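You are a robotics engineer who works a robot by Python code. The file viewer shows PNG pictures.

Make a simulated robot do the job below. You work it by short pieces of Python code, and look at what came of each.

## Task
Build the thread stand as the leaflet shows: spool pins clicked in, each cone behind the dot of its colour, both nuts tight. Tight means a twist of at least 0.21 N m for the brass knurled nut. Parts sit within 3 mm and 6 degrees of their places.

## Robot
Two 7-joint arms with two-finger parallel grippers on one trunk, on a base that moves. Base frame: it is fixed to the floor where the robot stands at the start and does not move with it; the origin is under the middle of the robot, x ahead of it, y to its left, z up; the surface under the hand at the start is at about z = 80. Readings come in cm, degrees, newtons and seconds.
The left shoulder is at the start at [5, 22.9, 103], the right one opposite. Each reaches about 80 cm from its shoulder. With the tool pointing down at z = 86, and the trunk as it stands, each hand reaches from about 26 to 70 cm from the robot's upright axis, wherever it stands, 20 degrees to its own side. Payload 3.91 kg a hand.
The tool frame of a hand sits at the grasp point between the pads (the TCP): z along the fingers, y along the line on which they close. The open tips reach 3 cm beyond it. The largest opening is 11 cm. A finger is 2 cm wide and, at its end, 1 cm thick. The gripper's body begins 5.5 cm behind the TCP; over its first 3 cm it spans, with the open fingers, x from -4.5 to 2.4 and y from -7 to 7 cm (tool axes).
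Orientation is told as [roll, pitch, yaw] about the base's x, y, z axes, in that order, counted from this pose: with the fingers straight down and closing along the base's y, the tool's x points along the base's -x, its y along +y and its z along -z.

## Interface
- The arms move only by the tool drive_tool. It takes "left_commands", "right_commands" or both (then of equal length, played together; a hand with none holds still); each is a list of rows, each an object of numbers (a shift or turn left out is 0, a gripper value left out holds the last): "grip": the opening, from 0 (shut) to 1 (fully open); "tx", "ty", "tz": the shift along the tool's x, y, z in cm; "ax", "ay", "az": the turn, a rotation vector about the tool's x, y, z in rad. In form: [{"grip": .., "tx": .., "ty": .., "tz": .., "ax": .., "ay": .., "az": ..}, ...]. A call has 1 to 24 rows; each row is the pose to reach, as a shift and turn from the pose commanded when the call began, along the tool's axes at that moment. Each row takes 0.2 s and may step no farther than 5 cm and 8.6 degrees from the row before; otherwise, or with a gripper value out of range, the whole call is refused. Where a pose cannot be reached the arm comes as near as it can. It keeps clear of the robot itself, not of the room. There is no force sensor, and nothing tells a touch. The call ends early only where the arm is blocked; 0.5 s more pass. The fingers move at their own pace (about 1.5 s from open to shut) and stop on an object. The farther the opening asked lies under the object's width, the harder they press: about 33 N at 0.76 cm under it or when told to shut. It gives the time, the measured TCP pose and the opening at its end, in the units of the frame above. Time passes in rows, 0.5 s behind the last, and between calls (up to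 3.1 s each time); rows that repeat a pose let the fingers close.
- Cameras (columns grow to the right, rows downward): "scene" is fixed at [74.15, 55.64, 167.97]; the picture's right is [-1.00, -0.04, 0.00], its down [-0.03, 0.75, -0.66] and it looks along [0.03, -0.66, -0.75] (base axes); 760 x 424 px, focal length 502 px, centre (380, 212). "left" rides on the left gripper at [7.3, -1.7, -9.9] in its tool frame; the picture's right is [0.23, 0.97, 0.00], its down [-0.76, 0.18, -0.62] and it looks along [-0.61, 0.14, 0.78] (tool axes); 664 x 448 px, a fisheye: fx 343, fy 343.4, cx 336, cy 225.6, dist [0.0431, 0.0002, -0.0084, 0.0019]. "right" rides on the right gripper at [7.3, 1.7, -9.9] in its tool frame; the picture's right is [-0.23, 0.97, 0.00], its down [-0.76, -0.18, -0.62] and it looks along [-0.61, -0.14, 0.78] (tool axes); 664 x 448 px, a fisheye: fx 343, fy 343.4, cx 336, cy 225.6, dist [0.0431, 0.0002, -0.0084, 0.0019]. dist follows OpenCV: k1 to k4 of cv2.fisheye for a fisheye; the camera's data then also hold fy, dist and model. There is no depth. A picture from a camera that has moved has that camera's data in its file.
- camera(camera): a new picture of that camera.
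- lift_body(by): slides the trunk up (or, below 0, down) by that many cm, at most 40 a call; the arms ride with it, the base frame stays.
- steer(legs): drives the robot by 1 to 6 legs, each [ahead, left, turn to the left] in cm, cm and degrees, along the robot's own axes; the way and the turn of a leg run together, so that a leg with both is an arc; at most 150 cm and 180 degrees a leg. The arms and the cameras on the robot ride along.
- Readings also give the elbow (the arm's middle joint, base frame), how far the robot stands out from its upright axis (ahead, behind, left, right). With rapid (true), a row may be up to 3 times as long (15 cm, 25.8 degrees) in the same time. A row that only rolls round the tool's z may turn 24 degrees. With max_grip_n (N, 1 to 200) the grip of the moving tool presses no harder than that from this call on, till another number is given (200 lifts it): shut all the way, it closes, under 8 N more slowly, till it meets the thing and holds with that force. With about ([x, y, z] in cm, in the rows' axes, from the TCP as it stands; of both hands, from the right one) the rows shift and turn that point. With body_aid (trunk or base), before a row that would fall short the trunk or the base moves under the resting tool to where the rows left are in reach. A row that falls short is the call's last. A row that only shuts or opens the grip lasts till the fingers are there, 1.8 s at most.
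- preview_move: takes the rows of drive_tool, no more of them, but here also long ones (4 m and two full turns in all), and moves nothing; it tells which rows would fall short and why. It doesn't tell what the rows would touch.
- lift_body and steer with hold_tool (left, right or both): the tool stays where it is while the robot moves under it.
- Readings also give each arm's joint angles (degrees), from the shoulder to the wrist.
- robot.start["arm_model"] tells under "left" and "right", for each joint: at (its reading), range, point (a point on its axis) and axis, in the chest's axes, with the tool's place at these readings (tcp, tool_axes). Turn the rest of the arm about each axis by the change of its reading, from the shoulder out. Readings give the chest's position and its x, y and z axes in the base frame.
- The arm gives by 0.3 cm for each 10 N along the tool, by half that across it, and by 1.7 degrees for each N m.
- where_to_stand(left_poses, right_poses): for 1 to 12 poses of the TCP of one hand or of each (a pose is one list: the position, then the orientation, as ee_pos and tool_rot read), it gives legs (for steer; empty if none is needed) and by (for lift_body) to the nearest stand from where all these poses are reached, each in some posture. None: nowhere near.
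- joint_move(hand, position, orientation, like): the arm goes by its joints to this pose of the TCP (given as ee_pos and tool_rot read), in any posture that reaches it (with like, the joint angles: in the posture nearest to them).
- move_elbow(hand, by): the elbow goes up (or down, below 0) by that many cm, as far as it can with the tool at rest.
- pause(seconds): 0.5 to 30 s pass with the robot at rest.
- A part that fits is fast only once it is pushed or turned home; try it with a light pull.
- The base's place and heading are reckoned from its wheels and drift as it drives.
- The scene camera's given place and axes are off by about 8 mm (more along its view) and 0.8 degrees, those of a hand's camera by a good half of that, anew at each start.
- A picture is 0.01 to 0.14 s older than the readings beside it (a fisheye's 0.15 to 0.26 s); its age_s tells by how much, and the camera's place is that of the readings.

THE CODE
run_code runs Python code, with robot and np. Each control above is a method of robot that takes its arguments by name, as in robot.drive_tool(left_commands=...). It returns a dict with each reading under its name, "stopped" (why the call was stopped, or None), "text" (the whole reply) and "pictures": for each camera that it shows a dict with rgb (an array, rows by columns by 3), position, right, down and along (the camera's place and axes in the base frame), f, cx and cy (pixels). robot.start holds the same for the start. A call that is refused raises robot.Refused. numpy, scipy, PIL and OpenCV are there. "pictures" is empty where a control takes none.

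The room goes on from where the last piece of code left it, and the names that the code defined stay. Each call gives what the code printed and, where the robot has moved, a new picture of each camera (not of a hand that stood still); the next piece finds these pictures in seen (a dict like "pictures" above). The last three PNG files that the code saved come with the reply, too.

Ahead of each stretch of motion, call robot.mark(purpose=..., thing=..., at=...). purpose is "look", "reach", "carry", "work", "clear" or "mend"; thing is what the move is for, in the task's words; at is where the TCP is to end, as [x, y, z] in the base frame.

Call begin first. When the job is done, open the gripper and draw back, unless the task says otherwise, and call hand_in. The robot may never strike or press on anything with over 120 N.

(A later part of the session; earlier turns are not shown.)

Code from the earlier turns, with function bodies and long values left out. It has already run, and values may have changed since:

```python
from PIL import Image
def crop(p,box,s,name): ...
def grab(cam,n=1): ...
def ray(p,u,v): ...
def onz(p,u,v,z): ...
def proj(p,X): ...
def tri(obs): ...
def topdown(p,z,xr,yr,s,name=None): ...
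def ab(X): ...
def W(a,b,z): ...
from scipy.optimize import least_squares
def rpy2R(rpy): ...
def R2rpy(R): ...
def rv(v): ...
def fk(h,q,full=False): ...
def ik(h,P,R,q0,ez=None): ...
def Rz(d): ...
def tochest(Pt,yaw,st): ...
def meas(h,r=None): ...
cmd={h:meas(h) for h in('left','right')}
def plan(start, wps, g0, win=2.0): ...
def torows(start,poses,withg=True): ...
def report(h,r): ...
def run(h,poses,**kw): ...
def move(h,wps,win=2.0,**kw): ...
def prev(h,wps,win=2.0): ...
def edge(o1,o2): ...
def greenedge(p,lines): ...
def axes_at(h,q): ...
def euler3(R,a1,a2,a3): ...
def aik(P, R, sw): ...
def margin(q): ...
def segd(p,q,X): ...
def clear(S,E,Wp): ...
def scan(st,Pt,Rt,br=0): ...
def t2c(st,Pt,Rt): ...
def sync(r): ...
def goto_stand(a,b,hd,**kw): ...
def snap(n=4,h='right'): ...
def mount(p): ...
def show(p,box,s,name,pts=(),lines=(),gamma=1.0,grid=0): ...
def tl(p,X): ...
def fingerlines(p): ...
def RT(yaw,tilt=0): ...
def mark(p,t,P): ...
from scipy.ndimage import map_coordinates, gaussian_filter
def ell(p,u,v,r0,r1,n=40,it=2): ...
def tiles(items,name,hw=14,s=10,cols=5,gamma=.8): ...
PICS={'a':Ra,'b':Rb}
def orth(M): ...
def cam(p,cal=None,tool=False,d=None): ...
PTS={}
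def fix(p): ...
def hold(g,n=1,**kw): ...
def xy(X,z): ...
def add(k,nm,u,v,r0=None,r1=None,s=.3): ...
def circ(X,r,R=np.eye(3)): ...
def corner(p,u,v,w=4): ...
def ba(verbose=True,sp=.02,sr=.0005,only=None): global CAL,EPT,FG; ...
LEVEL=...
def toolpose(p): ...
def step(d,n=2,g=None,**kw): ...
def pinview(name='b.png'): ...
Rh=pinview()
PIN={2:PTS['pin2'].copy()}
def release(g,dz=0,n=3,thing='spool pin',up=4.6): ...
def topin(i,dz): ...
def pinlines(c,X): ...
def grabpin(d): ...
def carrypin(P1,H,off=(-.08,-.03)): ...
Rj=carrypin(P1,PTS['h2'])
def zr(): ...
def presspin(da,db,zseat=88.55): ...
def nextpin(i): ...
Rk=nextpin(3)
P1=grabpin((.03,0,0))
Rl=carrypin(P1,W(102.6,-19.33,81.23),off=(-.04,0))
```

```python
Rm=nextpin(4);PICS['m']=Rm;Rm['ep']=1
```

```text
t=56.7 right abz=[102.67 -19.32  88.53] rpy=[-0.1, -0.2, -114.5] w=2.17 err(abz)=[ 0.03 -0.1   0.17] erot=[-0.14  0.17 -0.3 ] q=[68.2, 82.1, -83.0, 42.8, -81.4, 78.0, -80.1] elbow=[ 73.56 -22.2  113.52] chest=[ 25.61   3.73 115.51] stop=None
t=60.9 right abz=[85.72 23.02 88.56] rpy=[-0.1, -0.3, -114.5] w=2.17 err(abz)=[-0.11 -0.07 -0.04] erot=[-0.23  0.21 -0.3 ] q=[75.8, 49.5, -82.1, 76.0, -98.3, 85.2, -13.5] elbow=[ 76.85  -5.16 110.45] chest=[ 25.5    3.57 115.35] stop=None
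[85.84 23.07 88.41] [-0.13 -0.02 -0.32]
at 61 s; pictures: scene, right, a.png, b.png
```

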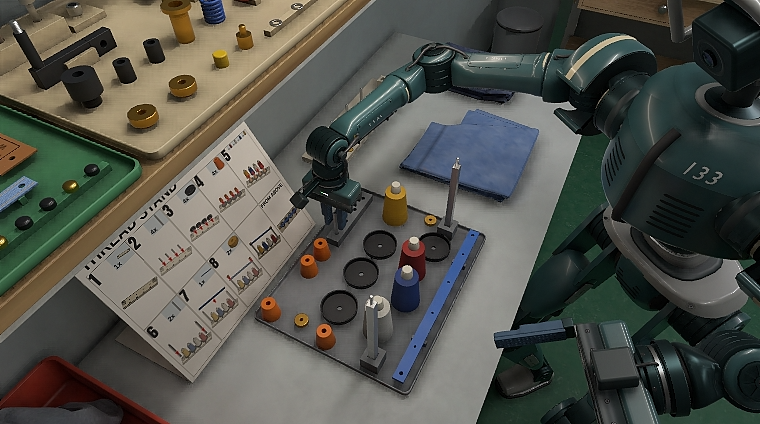

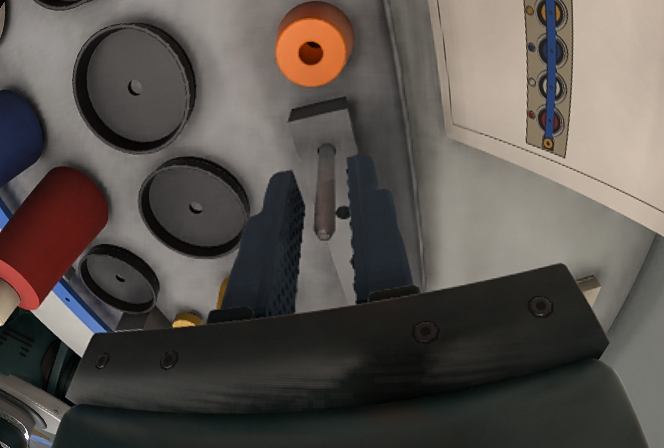

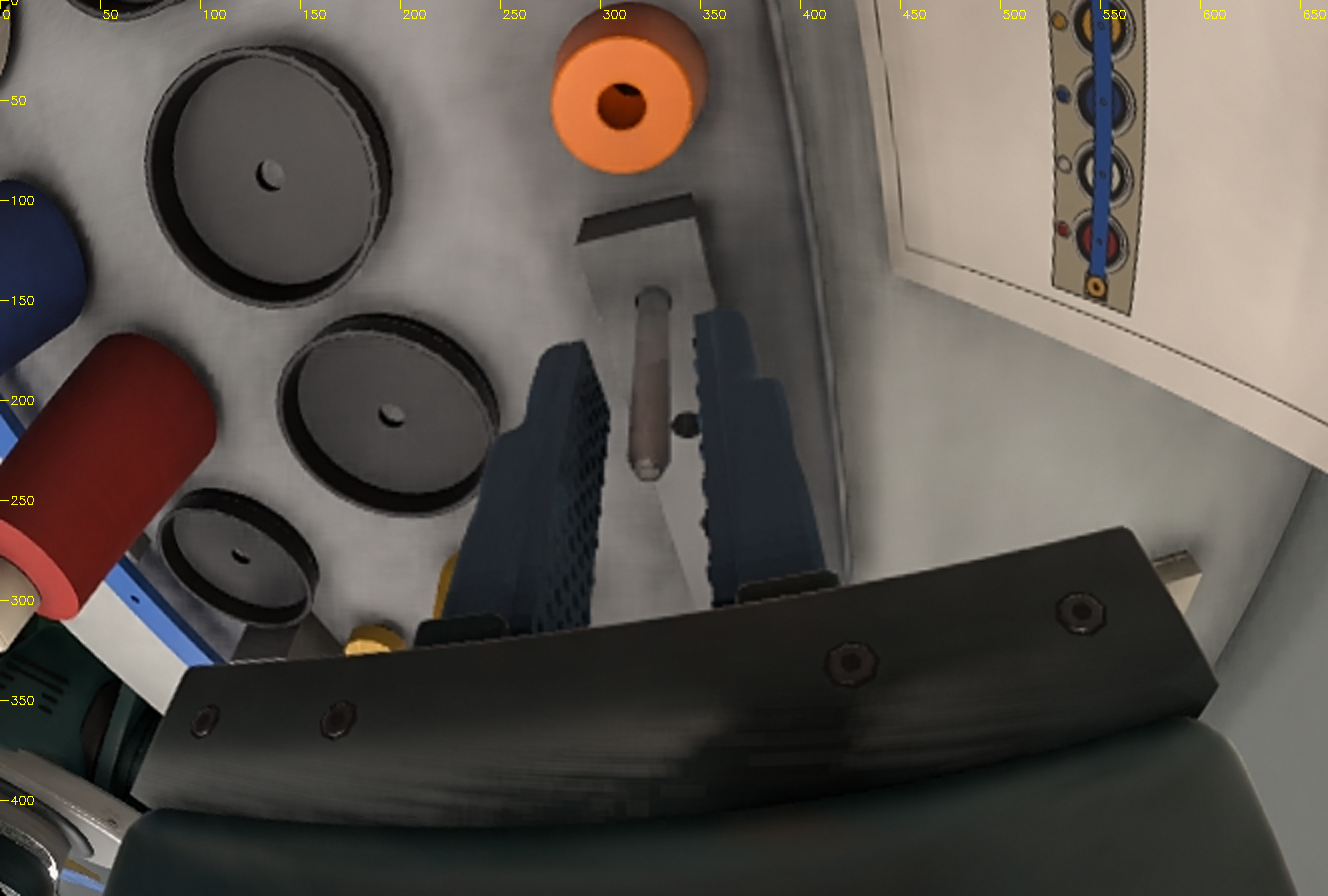

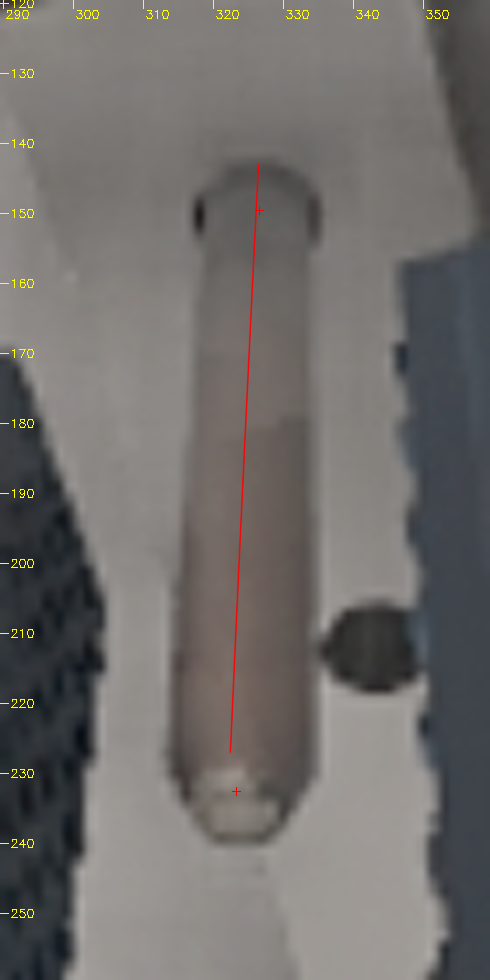

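```python
P1=grabpin((.0,-.07,0));mark('carry','spool pin',W(102.7,-27.25,88.4))
move('right',[dict(P=P1+[0,0,2.6],v=1.1),dict(P=xy(P1,94.3),v=2),dict(P=W(97.5,-12,94.3))],win=1.6)
Rn=snap();PICS['n']=Rn;Rn['ep']=1
r=goto_stand(25.0,-3.7,62,hold_tool='right');report('right',r)
Ro=snap();PICS['o']=Ro;Ro['ep']=2
show(Rn,(0,0,664,448),2,'a.png',grid=50);show(Ro,(0,0,664,448),2,'b.png',grid=50)
```

```text
t=62.3 right abz=[86.1  23.13 88.49] rpy=[-0.1, -0.2, -114.5] w=0.67 err(abz)=[ 0.27  0.11 -0.11] erot=[-0.14  0.17 -0.3 ] q=[75.7, 49.7, -82.0, 76.1, -98.3, 85.2, -13.6] elbow=[ 77.18  -5.34 110.36] chest=[ 25.5    3.57 115.35] stop=None
t=65.8 right abz=[ 97.59 -12.18  94.14] rpy=[-0.1, -0.2, -114.5] w=0.67 err(abz)=[ 0.09 -0.18 -0.16] erot=[-0.14  0.17 -0.3 ] q=[71.7, 91.1, -76.4, 72.6, -88.5, 85.7, -58.3] elbow=[ 70.81 -26.01 115.42] chest=[ 25.51   3.57 115.35] stop=None
stand [25.39 -4.3 ] 61.599999999999994 None
t=68.1 right abz=[ 97.6  -12.41  94.24] rpy=[0.2, -0.2, -114.4] w=0.67 err(abz)=[0. 0. 0.] erot=[0. 0. 0.] q=[70.6, 102.2, -79.7, 77.6, -84.4, 82.3, -52.8] elbow=[ 72.78 -28.79 116.93] chest=[ 25.14  -4.02 115.26] stop=None
at 68 s; pictures: scene, right, left, a.png, b.png
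```

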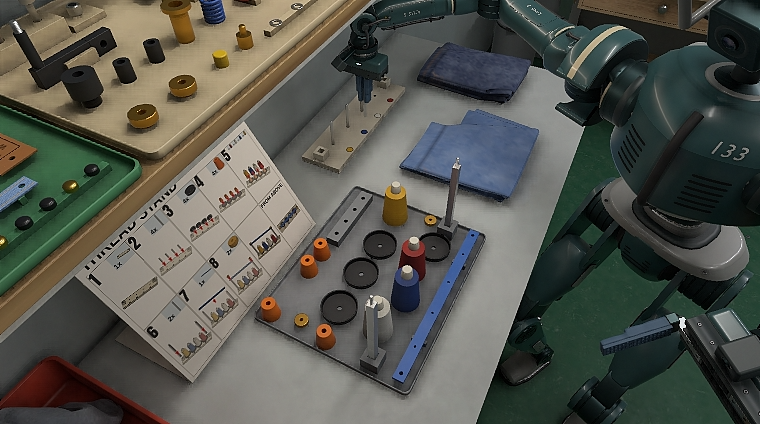

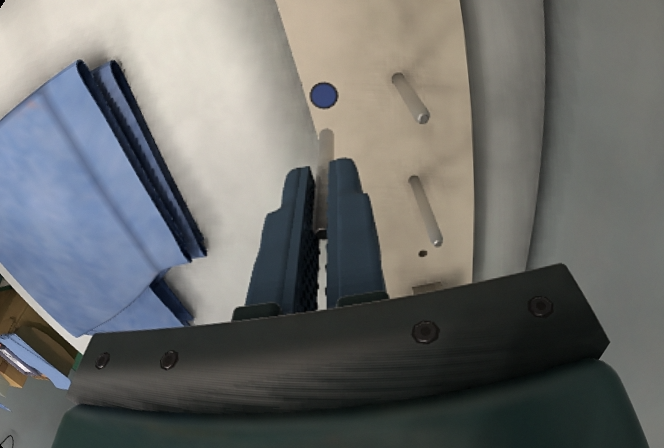

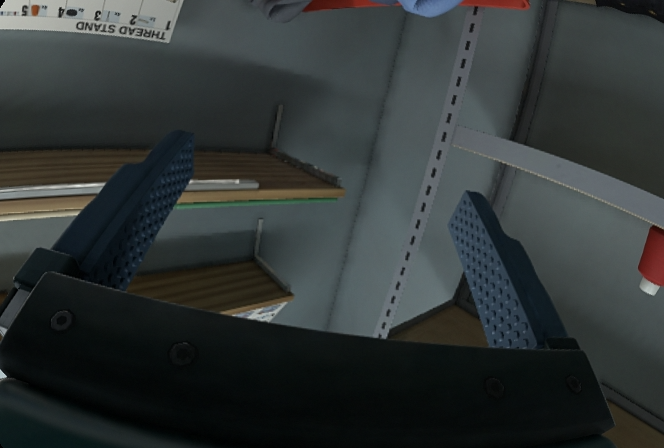

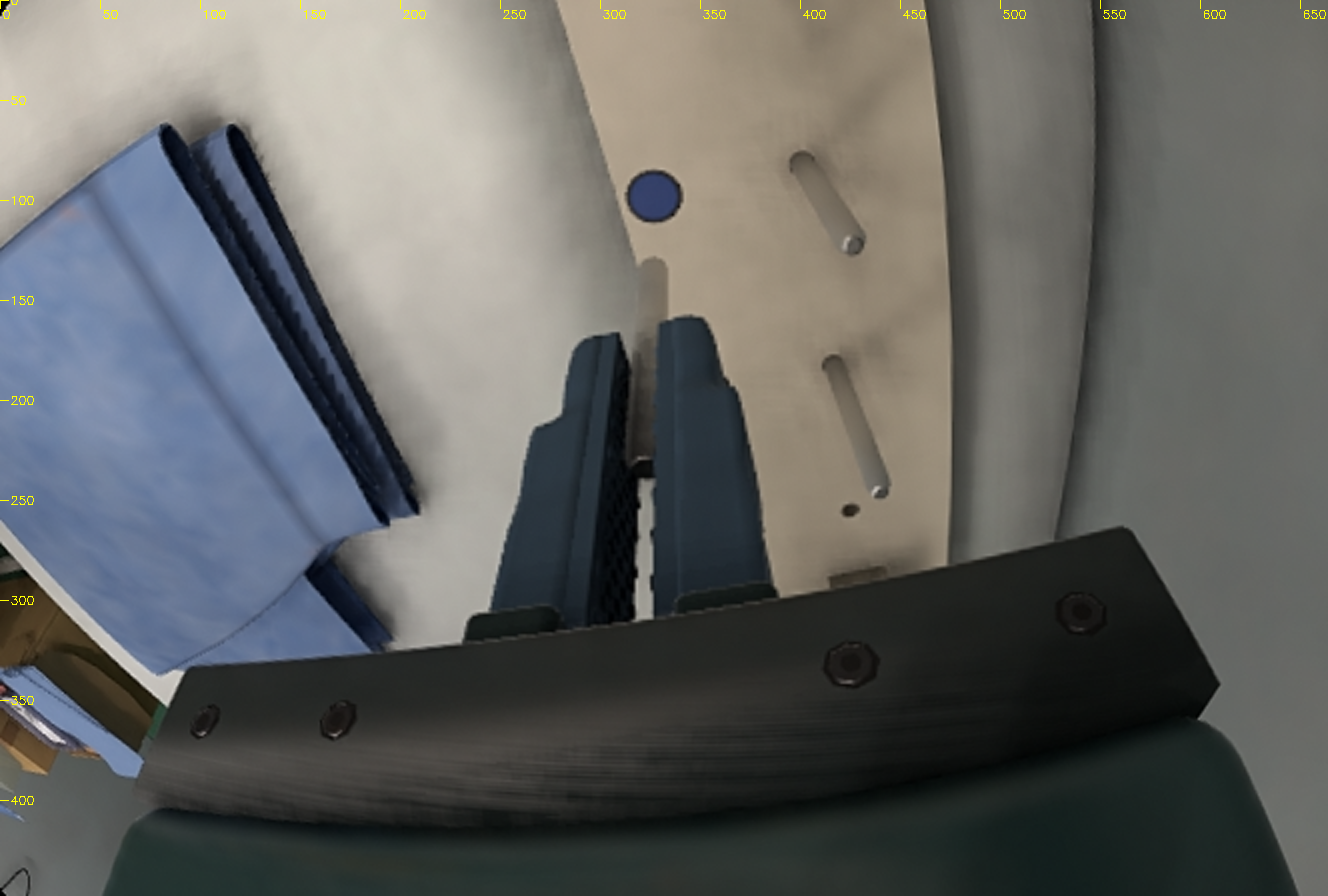

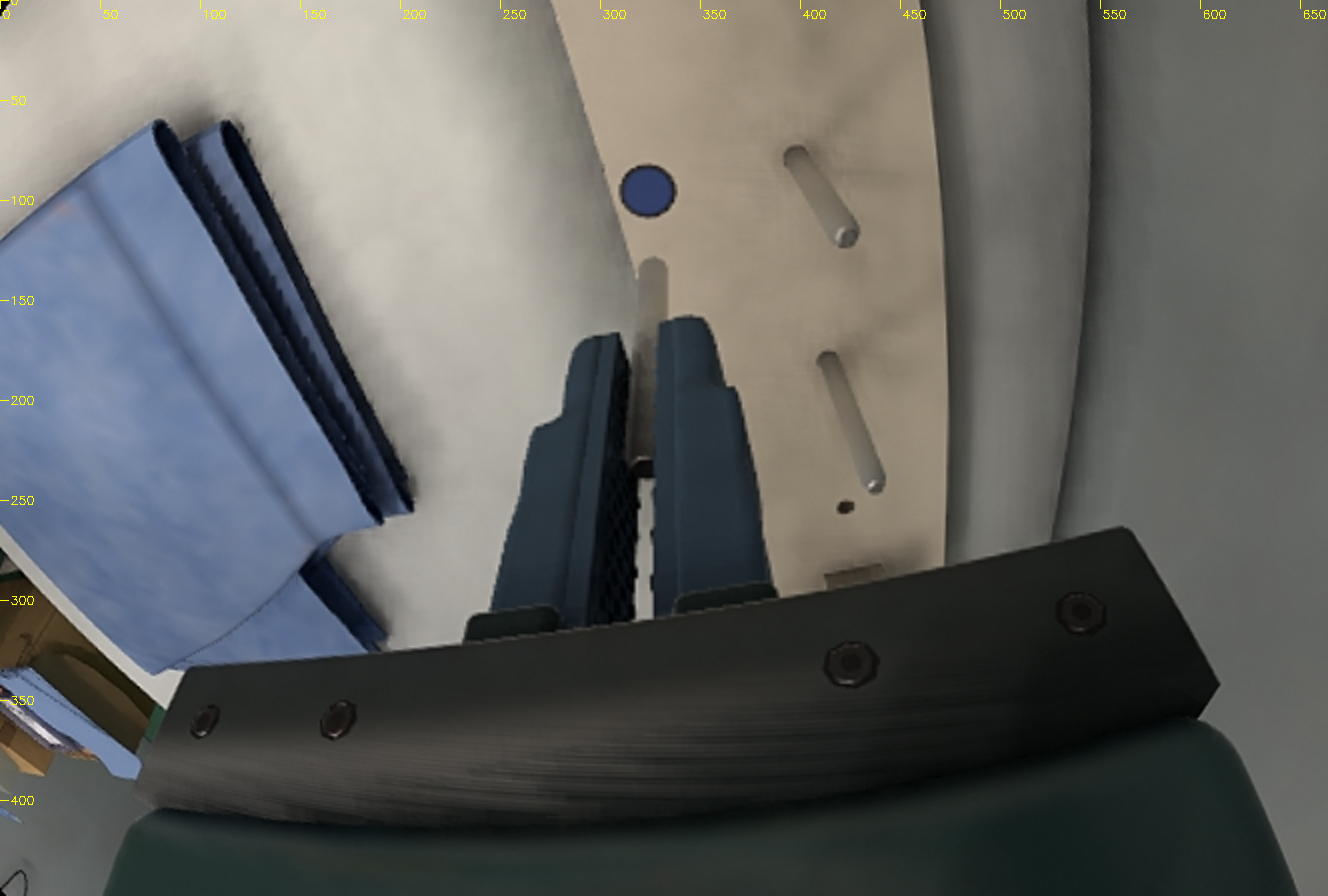

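```python
its=[]
add('n','bdot',327,97.5,9,16);add('o','bdot',323.5,95.3,9,16);add('j','bdot',245,149,11,19);add('l','bdot',194.7,20.5,13,20);add('j','ydot',191.7,17,13,19,s=.5);add('l','wdot',247,151,11,19,s=.5)
add('n','h4',425,255,2,7);add('o','h4',422.5,253.3,2,7);add('j','h2',326.9,127.2,s=.4);add('l','h3',328.2,130.1,s=.4)
add('n','t2',426.3,122,s=.5);add('o','t2',422.8,118.7,s=.5);add('n','t3',440,245.7,s=.5);add('o','t3',438,243.3,s=.5)
add('n','h2',400.8,81,s=.6);add('o','h2',397.3,78.2,s=.6);add('n','h3',416.5,181.5,s=.6);add('o','h3',413.5,179.7,s=.6)
add('i','d2',138,94,4,11,s=.5);add('k','d2',167.3,155,4,11,s=.5);add('m','d2',195.5,207.5,3,10,s=.5)
add('i','d4',64,203.5,2,8,s=.5);add('k','d4',92.5,244,2,8,s=.5);add('m','d4',120,278,2,8,s=.5)
add('k','d3',107,22,4,11,s=.5);add('m','d3',134.7,87.5,4,11,s=.5)
add('i','barh2',51.3,283.5,1.5,5);add('k','barh2',78,312,1.5,5);add('i','barh',11.5,234,1,4);add('k','barh',39,269.5,1,4);add('m','barh',67,299.5,1,4)
add('i','nut2',134,268,2,6,s=.5);add('k','nut2',161.7,301.5,2,6,s=.5);add('a','nut2',152.7,78.7,2,6,s=.5)
add('i','pin2',323.3,232.6,s=.6);add('i','pin3',288.5,127,4,9);add('k','pin3',323.8,232.6,s=.6);add('k','pin4',290.3,129.5,4,9);add('m','pin4',323.5,234.5,s=.6)
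add('i','pc1',628,220.5,s=.7);add('i','pc2',507,250,s=.7);add('k','pc1',611.5,256,s=.7)
tiles(its,'a.png',hw=12,s=7,cols=8)
LEVEL[0]+=['bdot','wdot','rdot'];LEVEL+=[['t1','t2','t3','t4'],['d1','d2','d3','d4']]
EP=2;D=ba(sp=.05,sr=.001)
```

```text
n bdot [326.67  97.73] [14.16 13.29] 0.14
o bdot [323.36  95.13] [14.28 13.31] 0.12
j bdot [244.75 148.78] [15.87 14.07] 0.14
l bdot [194.47  20.36] [17.77 16.95] 0.08
j ydot [191.58  17.01] [17.6  17.23] 0.16
l wdot [247.18 149.82] [13.41 13.07] 0.27
n h4 [424.81 254.68] [4.45 3.1 ] 0.08
o h4 [422.45 253.28] [4.37 3.14] 0.11
i d2 [137.29  93.49] [7.01 6.6 ] 0.3
k d2 [166.96 155.1 ] [6.97 6.28] 0.12
m d2 [195.08 207.39] [6.23 5.48] 0.25
i d4 [ 63.16 203.83] [5.76 3.46] 0.15
k d4 [ 92.03 244.01] [5.43 3.34] 0.06
m d4 [119.79 277.98] [4.96 2.82] 0.15
k d3 [106.56  21.38] [7.32 6.53] 0.29
m d3 [134.61  87.49] [7.58 6.95] 0.16
i barh2 [ 51.18 283.41] [3.64 2.08] 0.08
k barh2 [ 77.7  311.91] [3.34 2.09] 0.07
i barh [ 11.07 234.07] [2.44 1.65] 0.1
k barh [ 38.79 269.31] [2.37 1.63] 0.07
m barh [ 67.13 299.33] [2.34 1.63] 0.06
i nut2 [133.84 267.59] [4.01 2.87] 0.1
k nut2 [161.24 301.31] [3.96 2.65] 0.06
a nut2 [152.37  78.74] [3.78 3.4 ] 0.08
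i pin3 [288.27 127.11] [6.94 6.29] 0.09
k pin4 [289.92 129.61] [6.68 6.2 ] 0.13
cal [0.01 0.54 0.34] [-0.23  0.08  0.48] sd [0.04 0.04 0.08] [0.13 0.11 0.08] finger [0.96 0.06 2.99] cost 49.1 ep {0: array([0.17, 0.05, 0.14]), 1: array([0.09, 0.1 , 0.11])}
  barh [59.   15.74 82.22] [0.18 0.11 0.13]
  barh2 [58.92  9.94 82.23] [0.18 0.11 0.13]
  bdot [ 97.54 -11.53  81.26] [0.07 0.06 0.09]
  cloth [55.07 -4.07 82.88] [0.36 0.14 0.25]
  d2 [76.41 20.55 80.61] [0.14 0.08 0.12]
  d3 [76.52 29.04 80.61] [0.16 0.09 0.12]
  d4 [65.61 15.82 80.61] [0.16 0.09 0.12]
  h1 [102.49  -3.49  81.26] [0.07 0.07 0.09]
  h2 [102.53 -11.49  81.27] [0.06 0.07 0.09]
  h3 [102.56 -19.49  81.27] [0.07 0.07 0.09]
  h4 [102.61 -27.5   81.26] [0.08 0.09 0.09]
  nut2 [69.14  9.39 81.56] [0.15 0.09 0.13]
  pc1 [107.24   4.36  81.26] [0.08 0.08 0.09]
  pc2 [96.24  4.27 81.26] [0.08 0.07 0.09]
  pin1 [85.76 10.87 88.67] [0.1  0.08 0.09]
  pin2 [85.82 14.87 88.67] [0.11 0.07 0.09]
  pin3 [85.87 18.89 88.67] [0.12 0.08 0.09]
  pin4 [85.92 22.88 88.67] [0.13 0.08 0.09]
  rack1 [85.73 10.89 82.18] [0.11 0.07 0.11]
  s1a [101.72   3.05  83.46] [0.08 0.07 0.12]
  s1b [103.22   3.05  83.46] [0.07 0.07 0.12]
  s1c [103.22   1.58  83.45] [0.07 0.07 0.12]
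  s1d [101.72   1.56  83.46] [0.07 0.07 0.12]
  t2 [103.1  -12.92  85.41] [0.07 1.36 2.89]
  t3 [103.29 -22.67  85.41] [0.64 2.78 2.89]
  ydot [97.5  -3.51 81.27] [0.07 0.07 0.09]
[('b', 'pc2', [0.24, 0.95]), ('b', 'd2', [-0.94, -0.2]), ('a', 'f1-1', [-0.29, -0.81]), ('c', 'f-11', [-0.36, -0.72]), ('c', 'f-1-1', [0.03, 0.78])]
at 68 s; pictures: a.png
```

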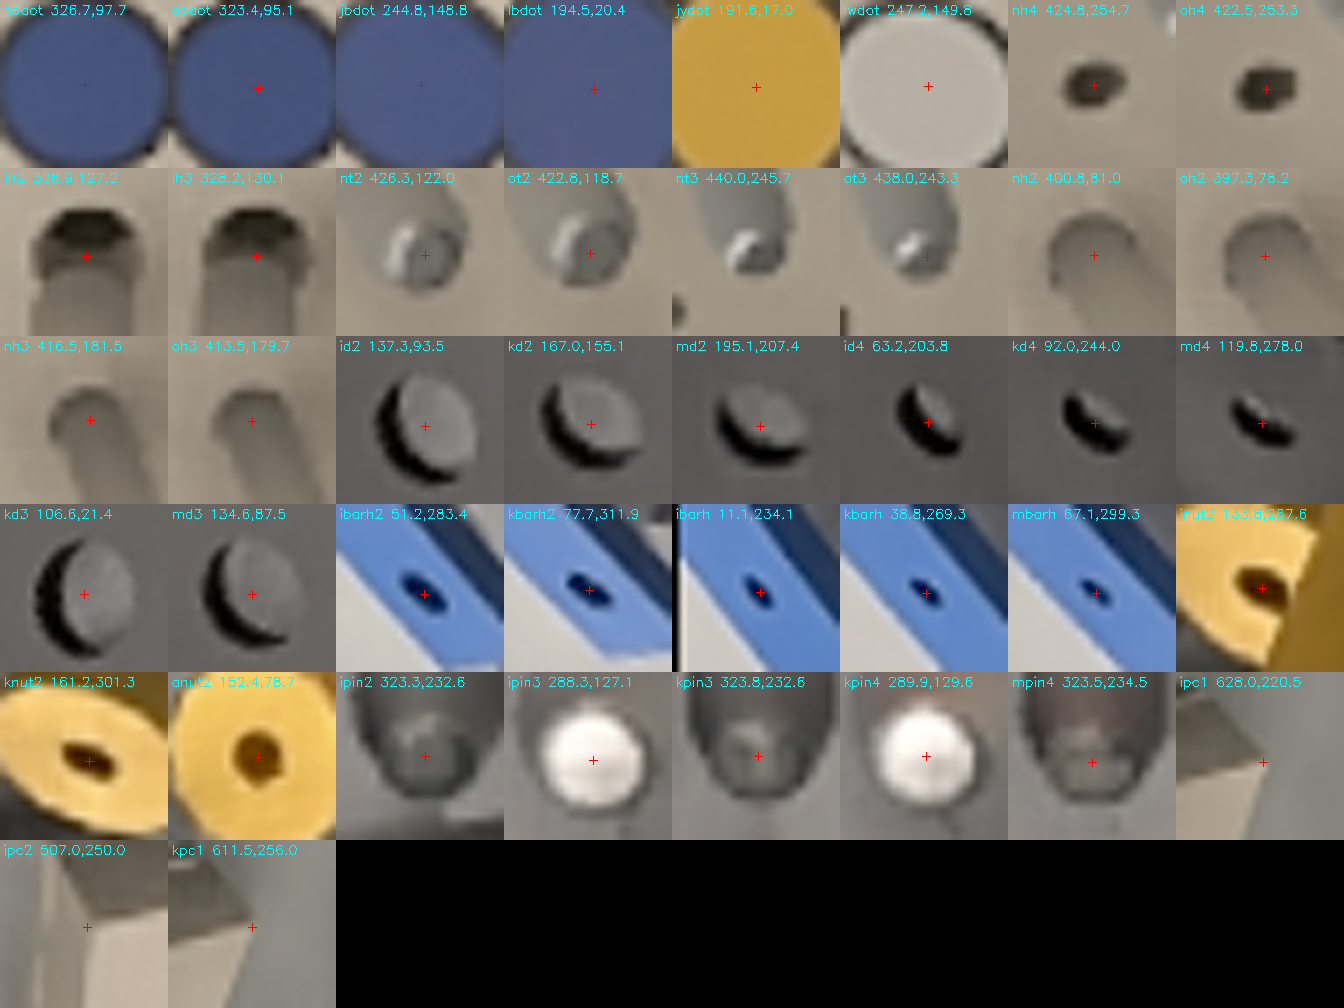

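```python
def height(c,uv,X):
    o,d=ray(c,*uv);t=((X-o)[:2]@d[:2])/(d[:2]@d[:2]);Y=o+t*d;return Y[2],np.linalg.norm((Y-X)[:2])
c=cam(Ro,d=D['o']);print(height(c,(422.8,118.7),PTS['h2']),height(c,(438,243.3),PTS['h3']))
PRI={'t2':(88.66,.1)}
for k in('t2','t3'): PTS[k]=xy(PTS['h'+k[1]],88.66)
cmd['right']=(toolpose(Ro)[0]+D['o'][:3],toolpose(Ro)[1])
H=PTS['h4']+W(0,.13,0)
move('right',[dict(P=W(100,-24,94),R=RT(-90),v=3.5),dict(P=xy(H,92.5),v=2.5),dict(P=xy(H,89.75),v=1.5)],win=1.6)
Rp=snap();PICS['p']=Rp;Rp['ep']=2;c=cam(Rp);print(ab(c['P']))
show(Rp,(0,0,664,448),2,'a.png',grid=50)
show(Rp,(295,100,365,170),12,'b.png',lines=[proj(c,circ(PTS['h4'],.42)),(proj(c,circ(tl(c,[0,-.04,8.0]),.4)),(255,0,0))],grid=10);0
```

```text
(np.float64(88.71561031001804), np.float64(0.026855790840500077)) (np.float64(88.72555677275436), np.float64(0.11799313040207264))
t=70.1 right abz=[102.65 -27.6   89.87] rpy=[0.1, -0.2, -114.4] w=0.67 err(abz)=[ 0.05 -0.22  0.12] erot=[-0.22 -0.01 -0.2 ] q=[67.9, 99.4, -94.4, 44.9, -68.6, 74.3, -85.7] elbow=[ 73.6  -27.56 116.29] chest=[ 25.14  -4.04 115.26] stop=None
[102.61 -27.53  89.78]
at 70 s; pictures: scene, right, a.png, b.png
```

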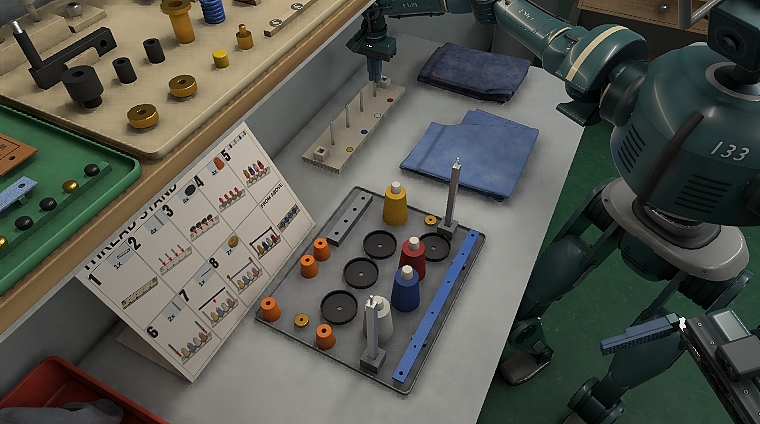

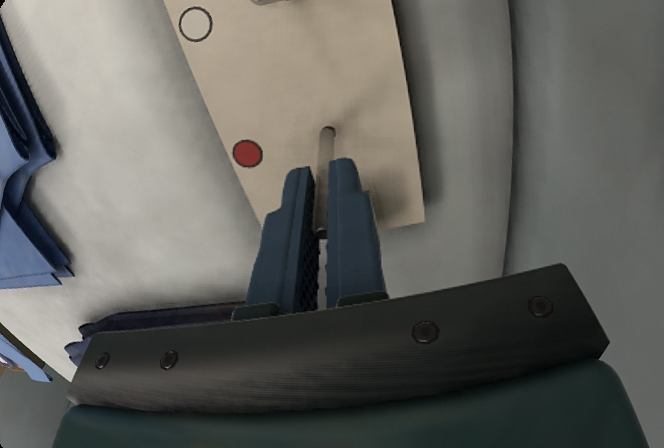

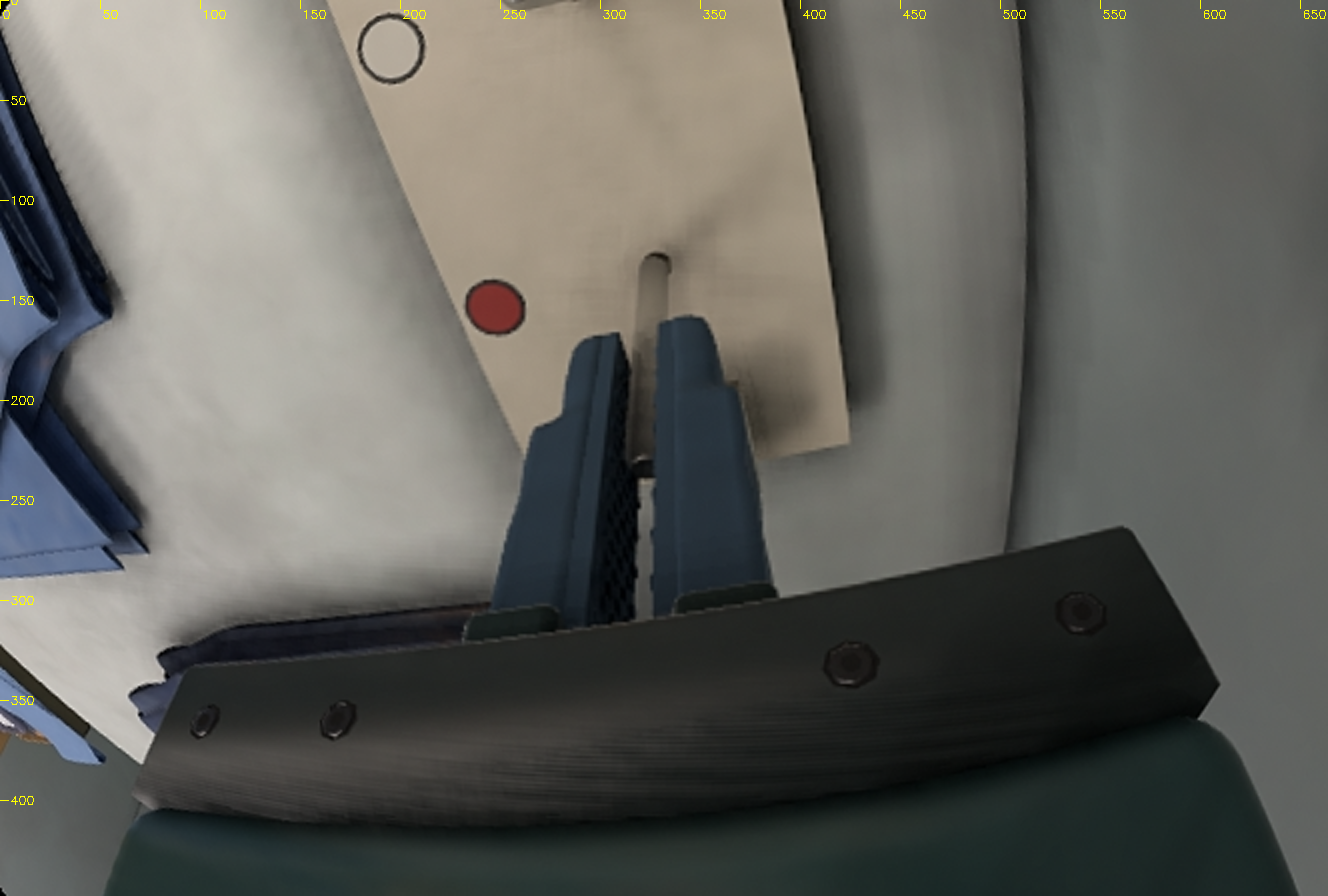

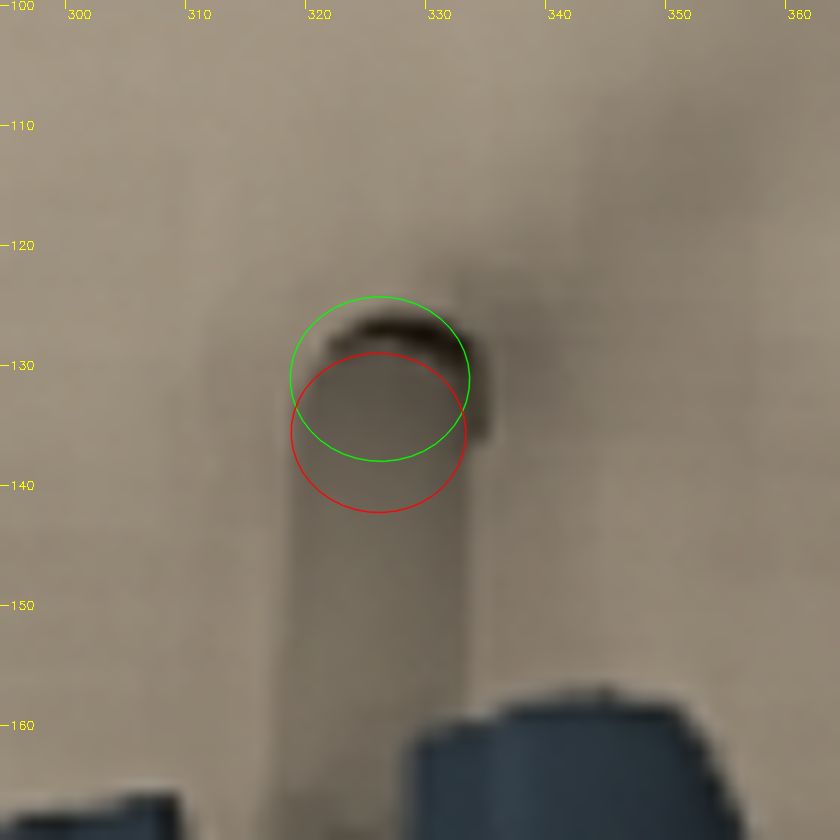

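```python
presspin(.05,-.1,88.45)
```

```text
t=71.6 right abz=[102.64 -27.55  88.94] rpy=[0.5, -0.1, -114.5] w=0.67 err(abz)=[-0.02 -0.07  0.64] erot=[-0.3  -0.41 -0.3 ] q=[67.4, 98.4, -97.0, 43.6, -65.7, 72.3, -86.8] elbow=[ 73.82 -27.43 116.06] chest=[ 24.9   -3.88 115.17] stop=None
t=72.7 right abz=[102.73 -27.74  88.52] rpy=[0.7, 0.2, -114.6] w=0.67 err(abz)=[ 0.07 -0.26  1.37] erot=[-0.11 -0.72 -0.4 ] q=[67.0, 97.8, -98.6, 42.7, -63.6, 71.1, -87.6] elbow=[ 73.81 -27.05 115.65] chest=[ 24.88  -3.83 115.21] stop=None
t=74.0 right abz=[102.76 -27.57  88.73] rpy=[0.1, -0.3, -114.3] w=0.67 err(abz)=[ 0.1  -0.1  -0.19] erot=[-0.31  0.03 -0.1 ] q=[66.7, 98.3, -96.4, 43.7, -65.9, 72.6, -86.7] elbow=[ 73.62 -27.16 116.09] chest=[ 25.18  -3.93 115.24] stop=None
pressed 88.52 pulled 88.73 picture change 2.9830787037037036
at 74 s; pictures: scene, right, b.png
```

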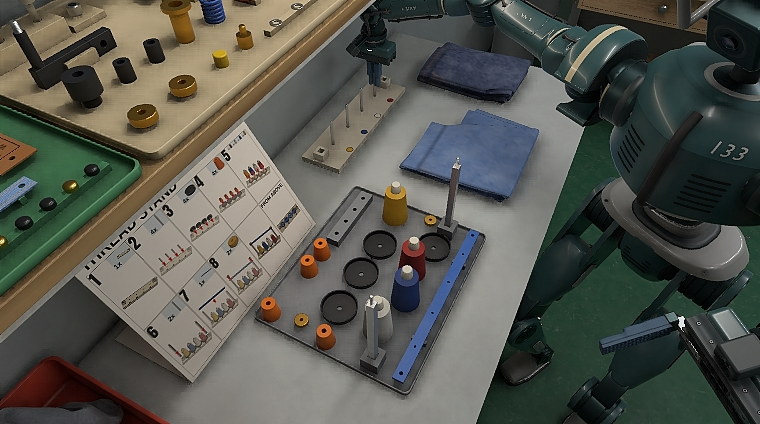

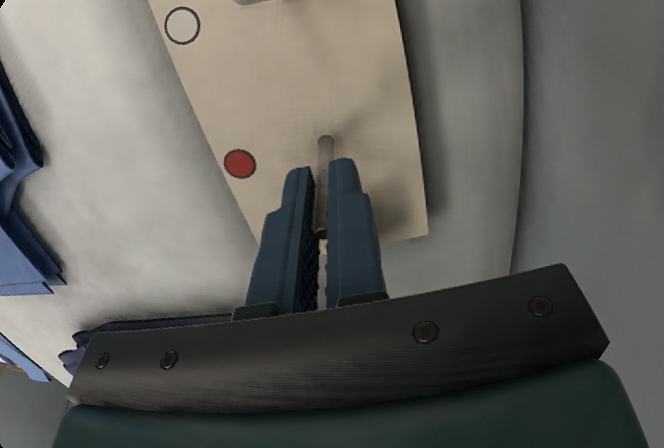

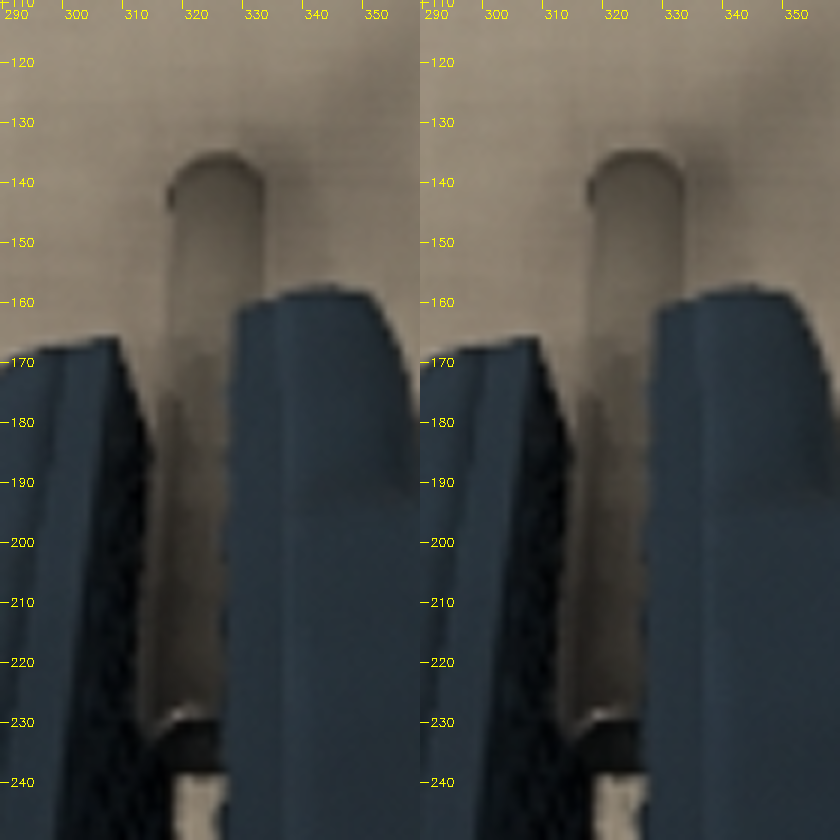

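```python
def ring(p,u,v,r0,r1,n=48):
    im=p['rgb'].astype(float).max(2)
    for k in range(2):
        pts=[];rs=np.arange(r0,r1,.1)
        for a in np.linspace(0,2*np.pi,n,endpoint=False):
            xs=u+rs*np.cos(a);ys=v+rs*np.sin(a);c=gaussian_filter(map_coordinates(im,[ys,xs],order=1,mode='nearest'),4);i=np.argmin(c);pts.append((xs[i],ys[i]))
        pts=np.array(pts)
        def f(x):
            d=pts-x[:2];e=d@np.array([[x[2],x[3]],[x[3],x[4]]]);nn=np.linalg.norm(e,axis=1);return (nn-1)/nn*np.linalg.norm(d,axis=1)
        rr=np.median(np.linalg.norm(pts-[u,v],axis=1));s=least_squares(f,[u,v,1/rr,0,1/rr],loss='soft_l1',f_scale=.25);u,v=s.x[:2]
    return np.array([u,v])
Rq=snap(6);c=cam(Rq)
w=ring(Rq,182.3,25,14,21);rd=ring(Rq,239.5,163.7,12,19);print(w,rd)
for z in(81.1,81.26,81.4): print(z,np.linalg.norm(onz(c,*w,z)-onz(c,*rd,z)))
print(ab(c['P']))
c=cam(Rp);w=ring(Rp,195.3,24,14,21);rd=ring(Rp,247.3,153.3,12,19);print(w,rd,[np.linalg.norm(onz(c,*w,z)-onz(c,*rd,z)) for z in(81.1,81.26,81.4)],ab(c['P']))
add('p','wdot',*w);add('p','rdot',*rd);add('p','h4',327.7,132.8,s=.5);add('l','wdot',*ring(Rl,247,151,11,19))
c=cam(Rj);w=ring(Rj,191.6,17,14,21);rd=ring(Rj,244.8,148.8,12,19);print(w,rd,[np.linalg.norm(onz(c,*w,z)-onz(c,*rd,z)) for z in(81.1,81.26,81.4)],ab(c['P']))
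ims=[show(p,(300,120,350,160),12,None,grid=10) for p in(Rh,Rq)];ims2=[show(p,(300,215,350,255),12,None,grid=10,gamma=.6) for p in(Rh,Rq)];Image.fromarray(np.vstack([np.hstack(ims),np.hstack(ims2)])).save('b.png')
```

```text
[181.8   25.25] [239.42 163.51]
81.1 8.153654087658909
81.26 8.076824048733263
81.4 8.009597764673337
[102.73 -27.6   88.58]
[195.07  23.83] [247.08 153.29] [np.float64(7.9993121704527805), np.float64(7.928913502156581), np.float64(7.867314667397424)] [102.61 -27.53  89.78]
[191.49  16.7 ] [244.67 148.84] [np.float64(8.085624213996295), np.float64(8.014312766116252), np.float64(7.951915249221222)] [102.45 -11.54  89.73]
at 74 s; pictures: b.png
```

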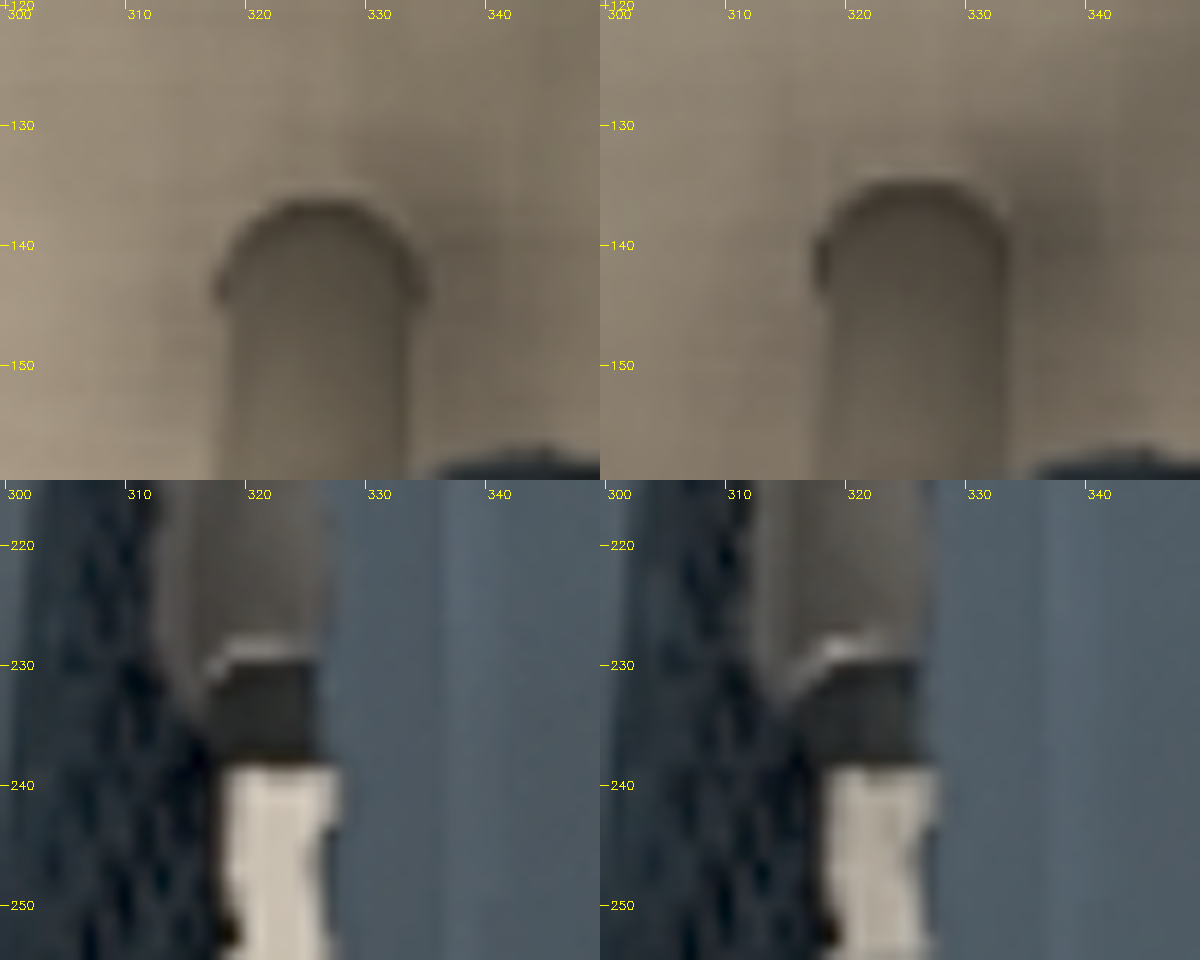

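```python
def dotz(p,a=(182,25),b=(239.5,163.7)):
    c=cam(p,tool=True);w=ring(p,*a,14,21);rd=ring(p,*b,12,19);X=[]
    c=cam(p);c['position']=c['position']-c['P']
    return 8/np.linalg.norm(onz(c,*w,c['position'][2]-1)-onz(c,*rd,c['position'][2]-1))-c['position'][2],w,rd
print(dotz(Rq))
P,R=cmd['right'];P1=P+W(-.06,0.05,0)
run('right',[(xy(P1,z),R,0) for z in np.linspace(P[2],86.85,7)[1:]]);p1=snap(6);print(dotz(p1))
run('right',[(xy(P1,z),R,0) for z in np.linspace(86.85,88.85,5)[1:]]);p2=snap(6);print(dotz(p2))
ims=[show(p,(300,120,350,160),9,None,grid=10) for p in(Rq,p1,p2)];ims2=[show(p,(300,215,350,255),9,None,grid=10,gamma=.6) for p in(Rq,p1,p2)];Image.fromarray(np.vstack([np.hstack(ims),np.hstack(ims2)])).save('b.png')
```

```text
(np.float64(7.160064671946408), array([181.8 ,  25.25]), array([239.42, 163.51]))
t=75.4 right abz=[102.65 -27.63  88.28] rpy=[0.9, 0.0, -114.8] w=0.7 err(abz)=[ 0.05 -0.21  1.43] erot=[-0.37 -0.82 -0.6 ] q=[66.1, 97.8, -98.5, 43.0, -63.1, 70.5, -87.4] elbow=[ 73.68 -26.83 116.17] chest=[ 24.75  -3.83 115.21] stop=None
(np.float64(6.999999030943698), array([179.54,  26.59]), array([238.72, 165.88]))
t=76.6 right abz=[102.73 -27.6   88.69] rpy=[0.1, -0.4, -114.4] w=0.68 err(abz)=[ 0.14 -0.18 -0.16] erot=[-0.41  0.07 -0.2 ] q=[65.8, 98.4, -95.9, 44.2, -65.9, 72.2, -86.4] elbow=[ 73.84 -27.09 115.9 ] chest=[ 25.25  -4.05 115.31] stop=None
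(np.float64(7.086521624934878), array([180.57,  24.82]), array([238.76, 163.58]))
at 77 s; pictures: scene, b.png
```

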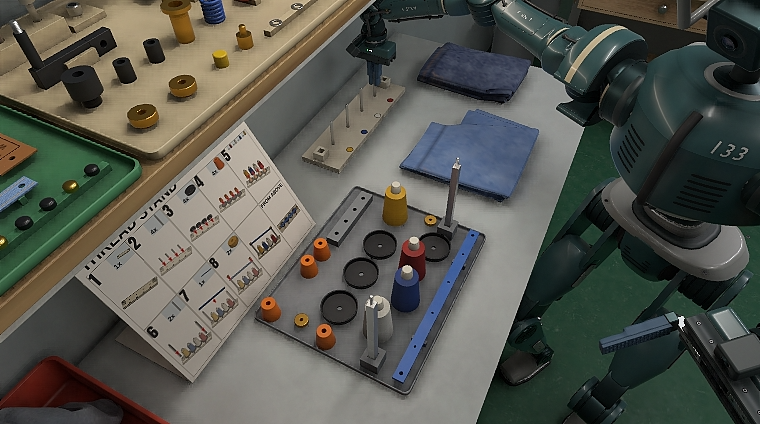

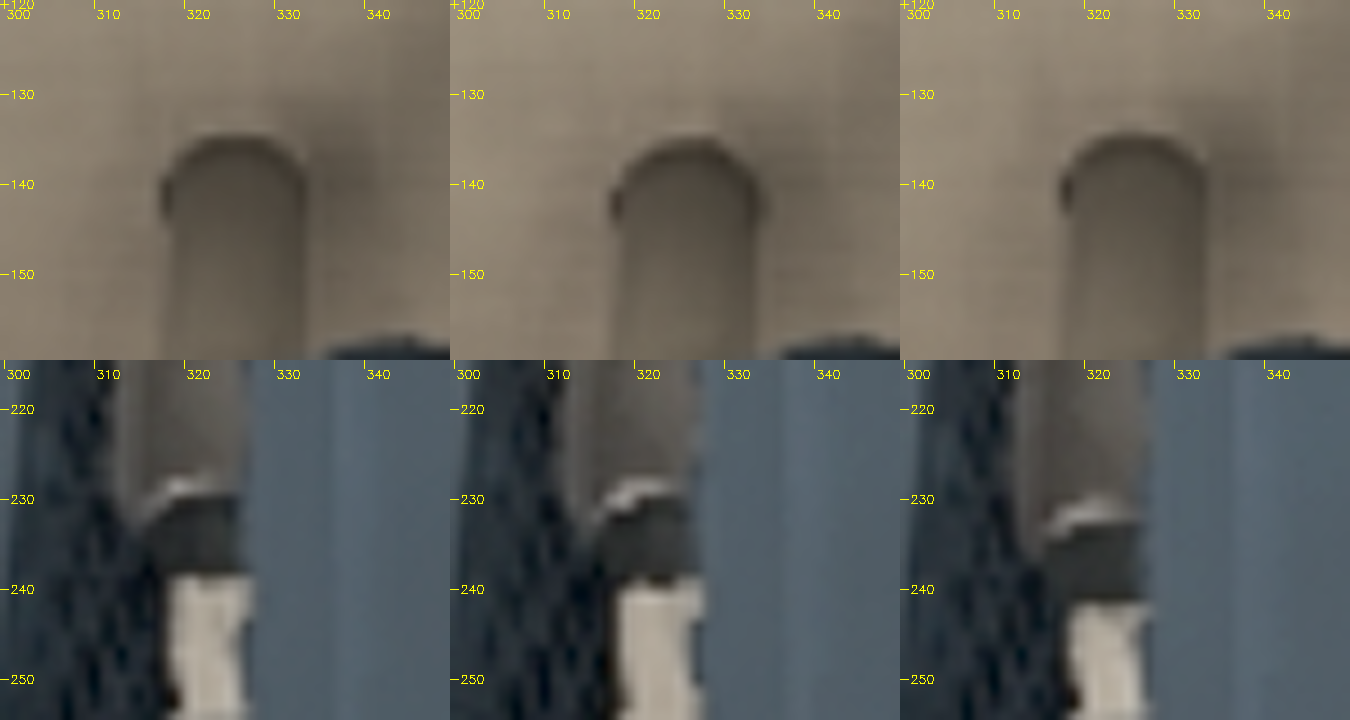

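```python
run('right',release(.25,-.55,n=4))
Rr=snap(8);PICS['r']=Rr;Rr['ep']=2;print(dotz(Rr))
c=cam(Rr);print(ab(c['P']))
show(Rr,(295,120,355,260),8,'b.png',gamma=.7,grid=10);0
```

```text
t=77.7 right abz=[102.8  -27.48  88.48] rpy=[-0.1, 0.0, -114.4] w=2.76 err(abz)=[ 0.2  -0.05  0.18] erot=[ 0.04  0.09 -0.2 ] q=[65.8, 97.7, -96.8, 42.9, -64.3, 72.2, -87.3] elbow=[ 73.76 -26.92 115.63] chest=[ 25.07  -3.98 115.16] stop=None
(np.float64(7.110927152652554), array([183.35,  26.83]), array([240.73, 165.12]))
[102.71 -27.49  88.42]
at 78 s; pictures: scene, right, b.png
```

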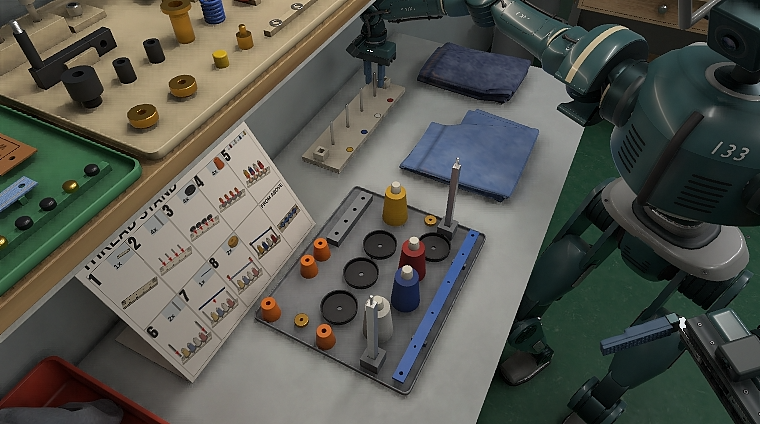

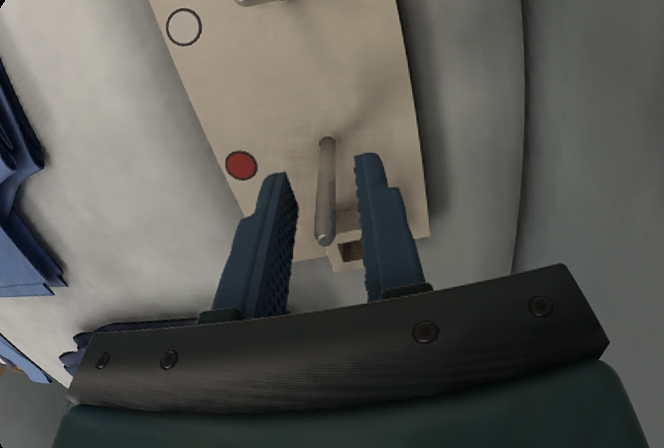

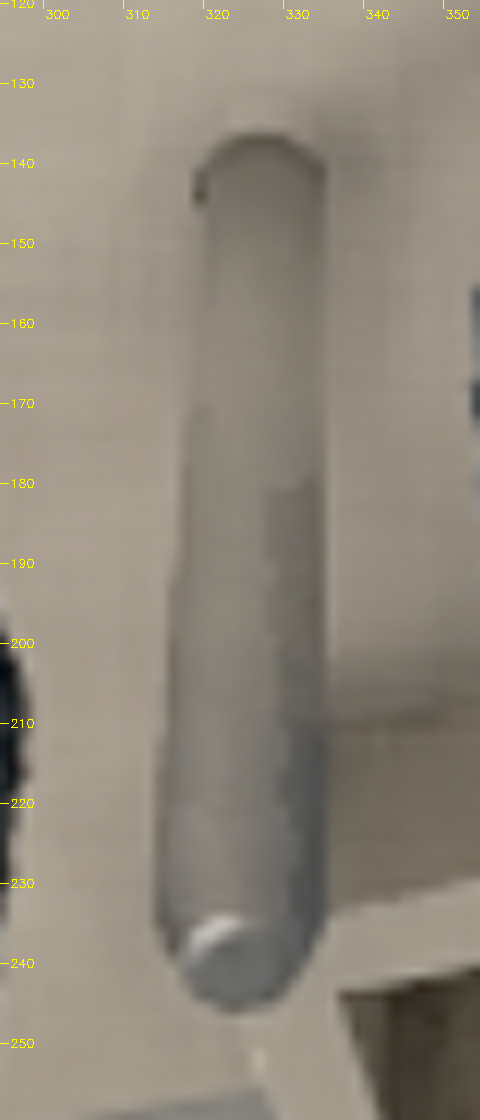

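```python
P,R=cmd['right']
move('right',[dict(P=xy(P,93.3),v=2.2),dict(P=W(95.5,-25,93.5),R=RT(-90),v=3)],win=1.6)
Rs=snap(8);PICS['s']=Rs;Rs['ep']=2;c=cam(Rs);print(ab(c['P']))
show(Rs,(0,0,664,448),2,'a.png',grid=50)
L=[]
for k in('h3','h4'): L+=[proj(c,circ(PTS[k],.43)),proj(c,circ(xy(PTS[k],88.68),.24))]
show(Rs,(400,0,540,200),6,'b.png',lines=L,gamma=.8,grid=10);0
```

```text
t=79.6 right abz=[ 95.64 -25.12  93.81] rpy=[0.0, -0.1, -114.4] w=2.76 err(abz)=[ 0.14 -0.12  0.31] erot=[-0.09  0.04 -0.2 ] q=[69.7, 116.3, -87.4, 77.1, -77.6, 77.0, -68.6] elbow=[ 67.85 -33.87 119.4 ] chest=[ 25.01  -3.93 115.01] stop=None
[ 95.61 -25.09  93.71]
at 80 s; pictures: scene, right, a.png, b.png
```

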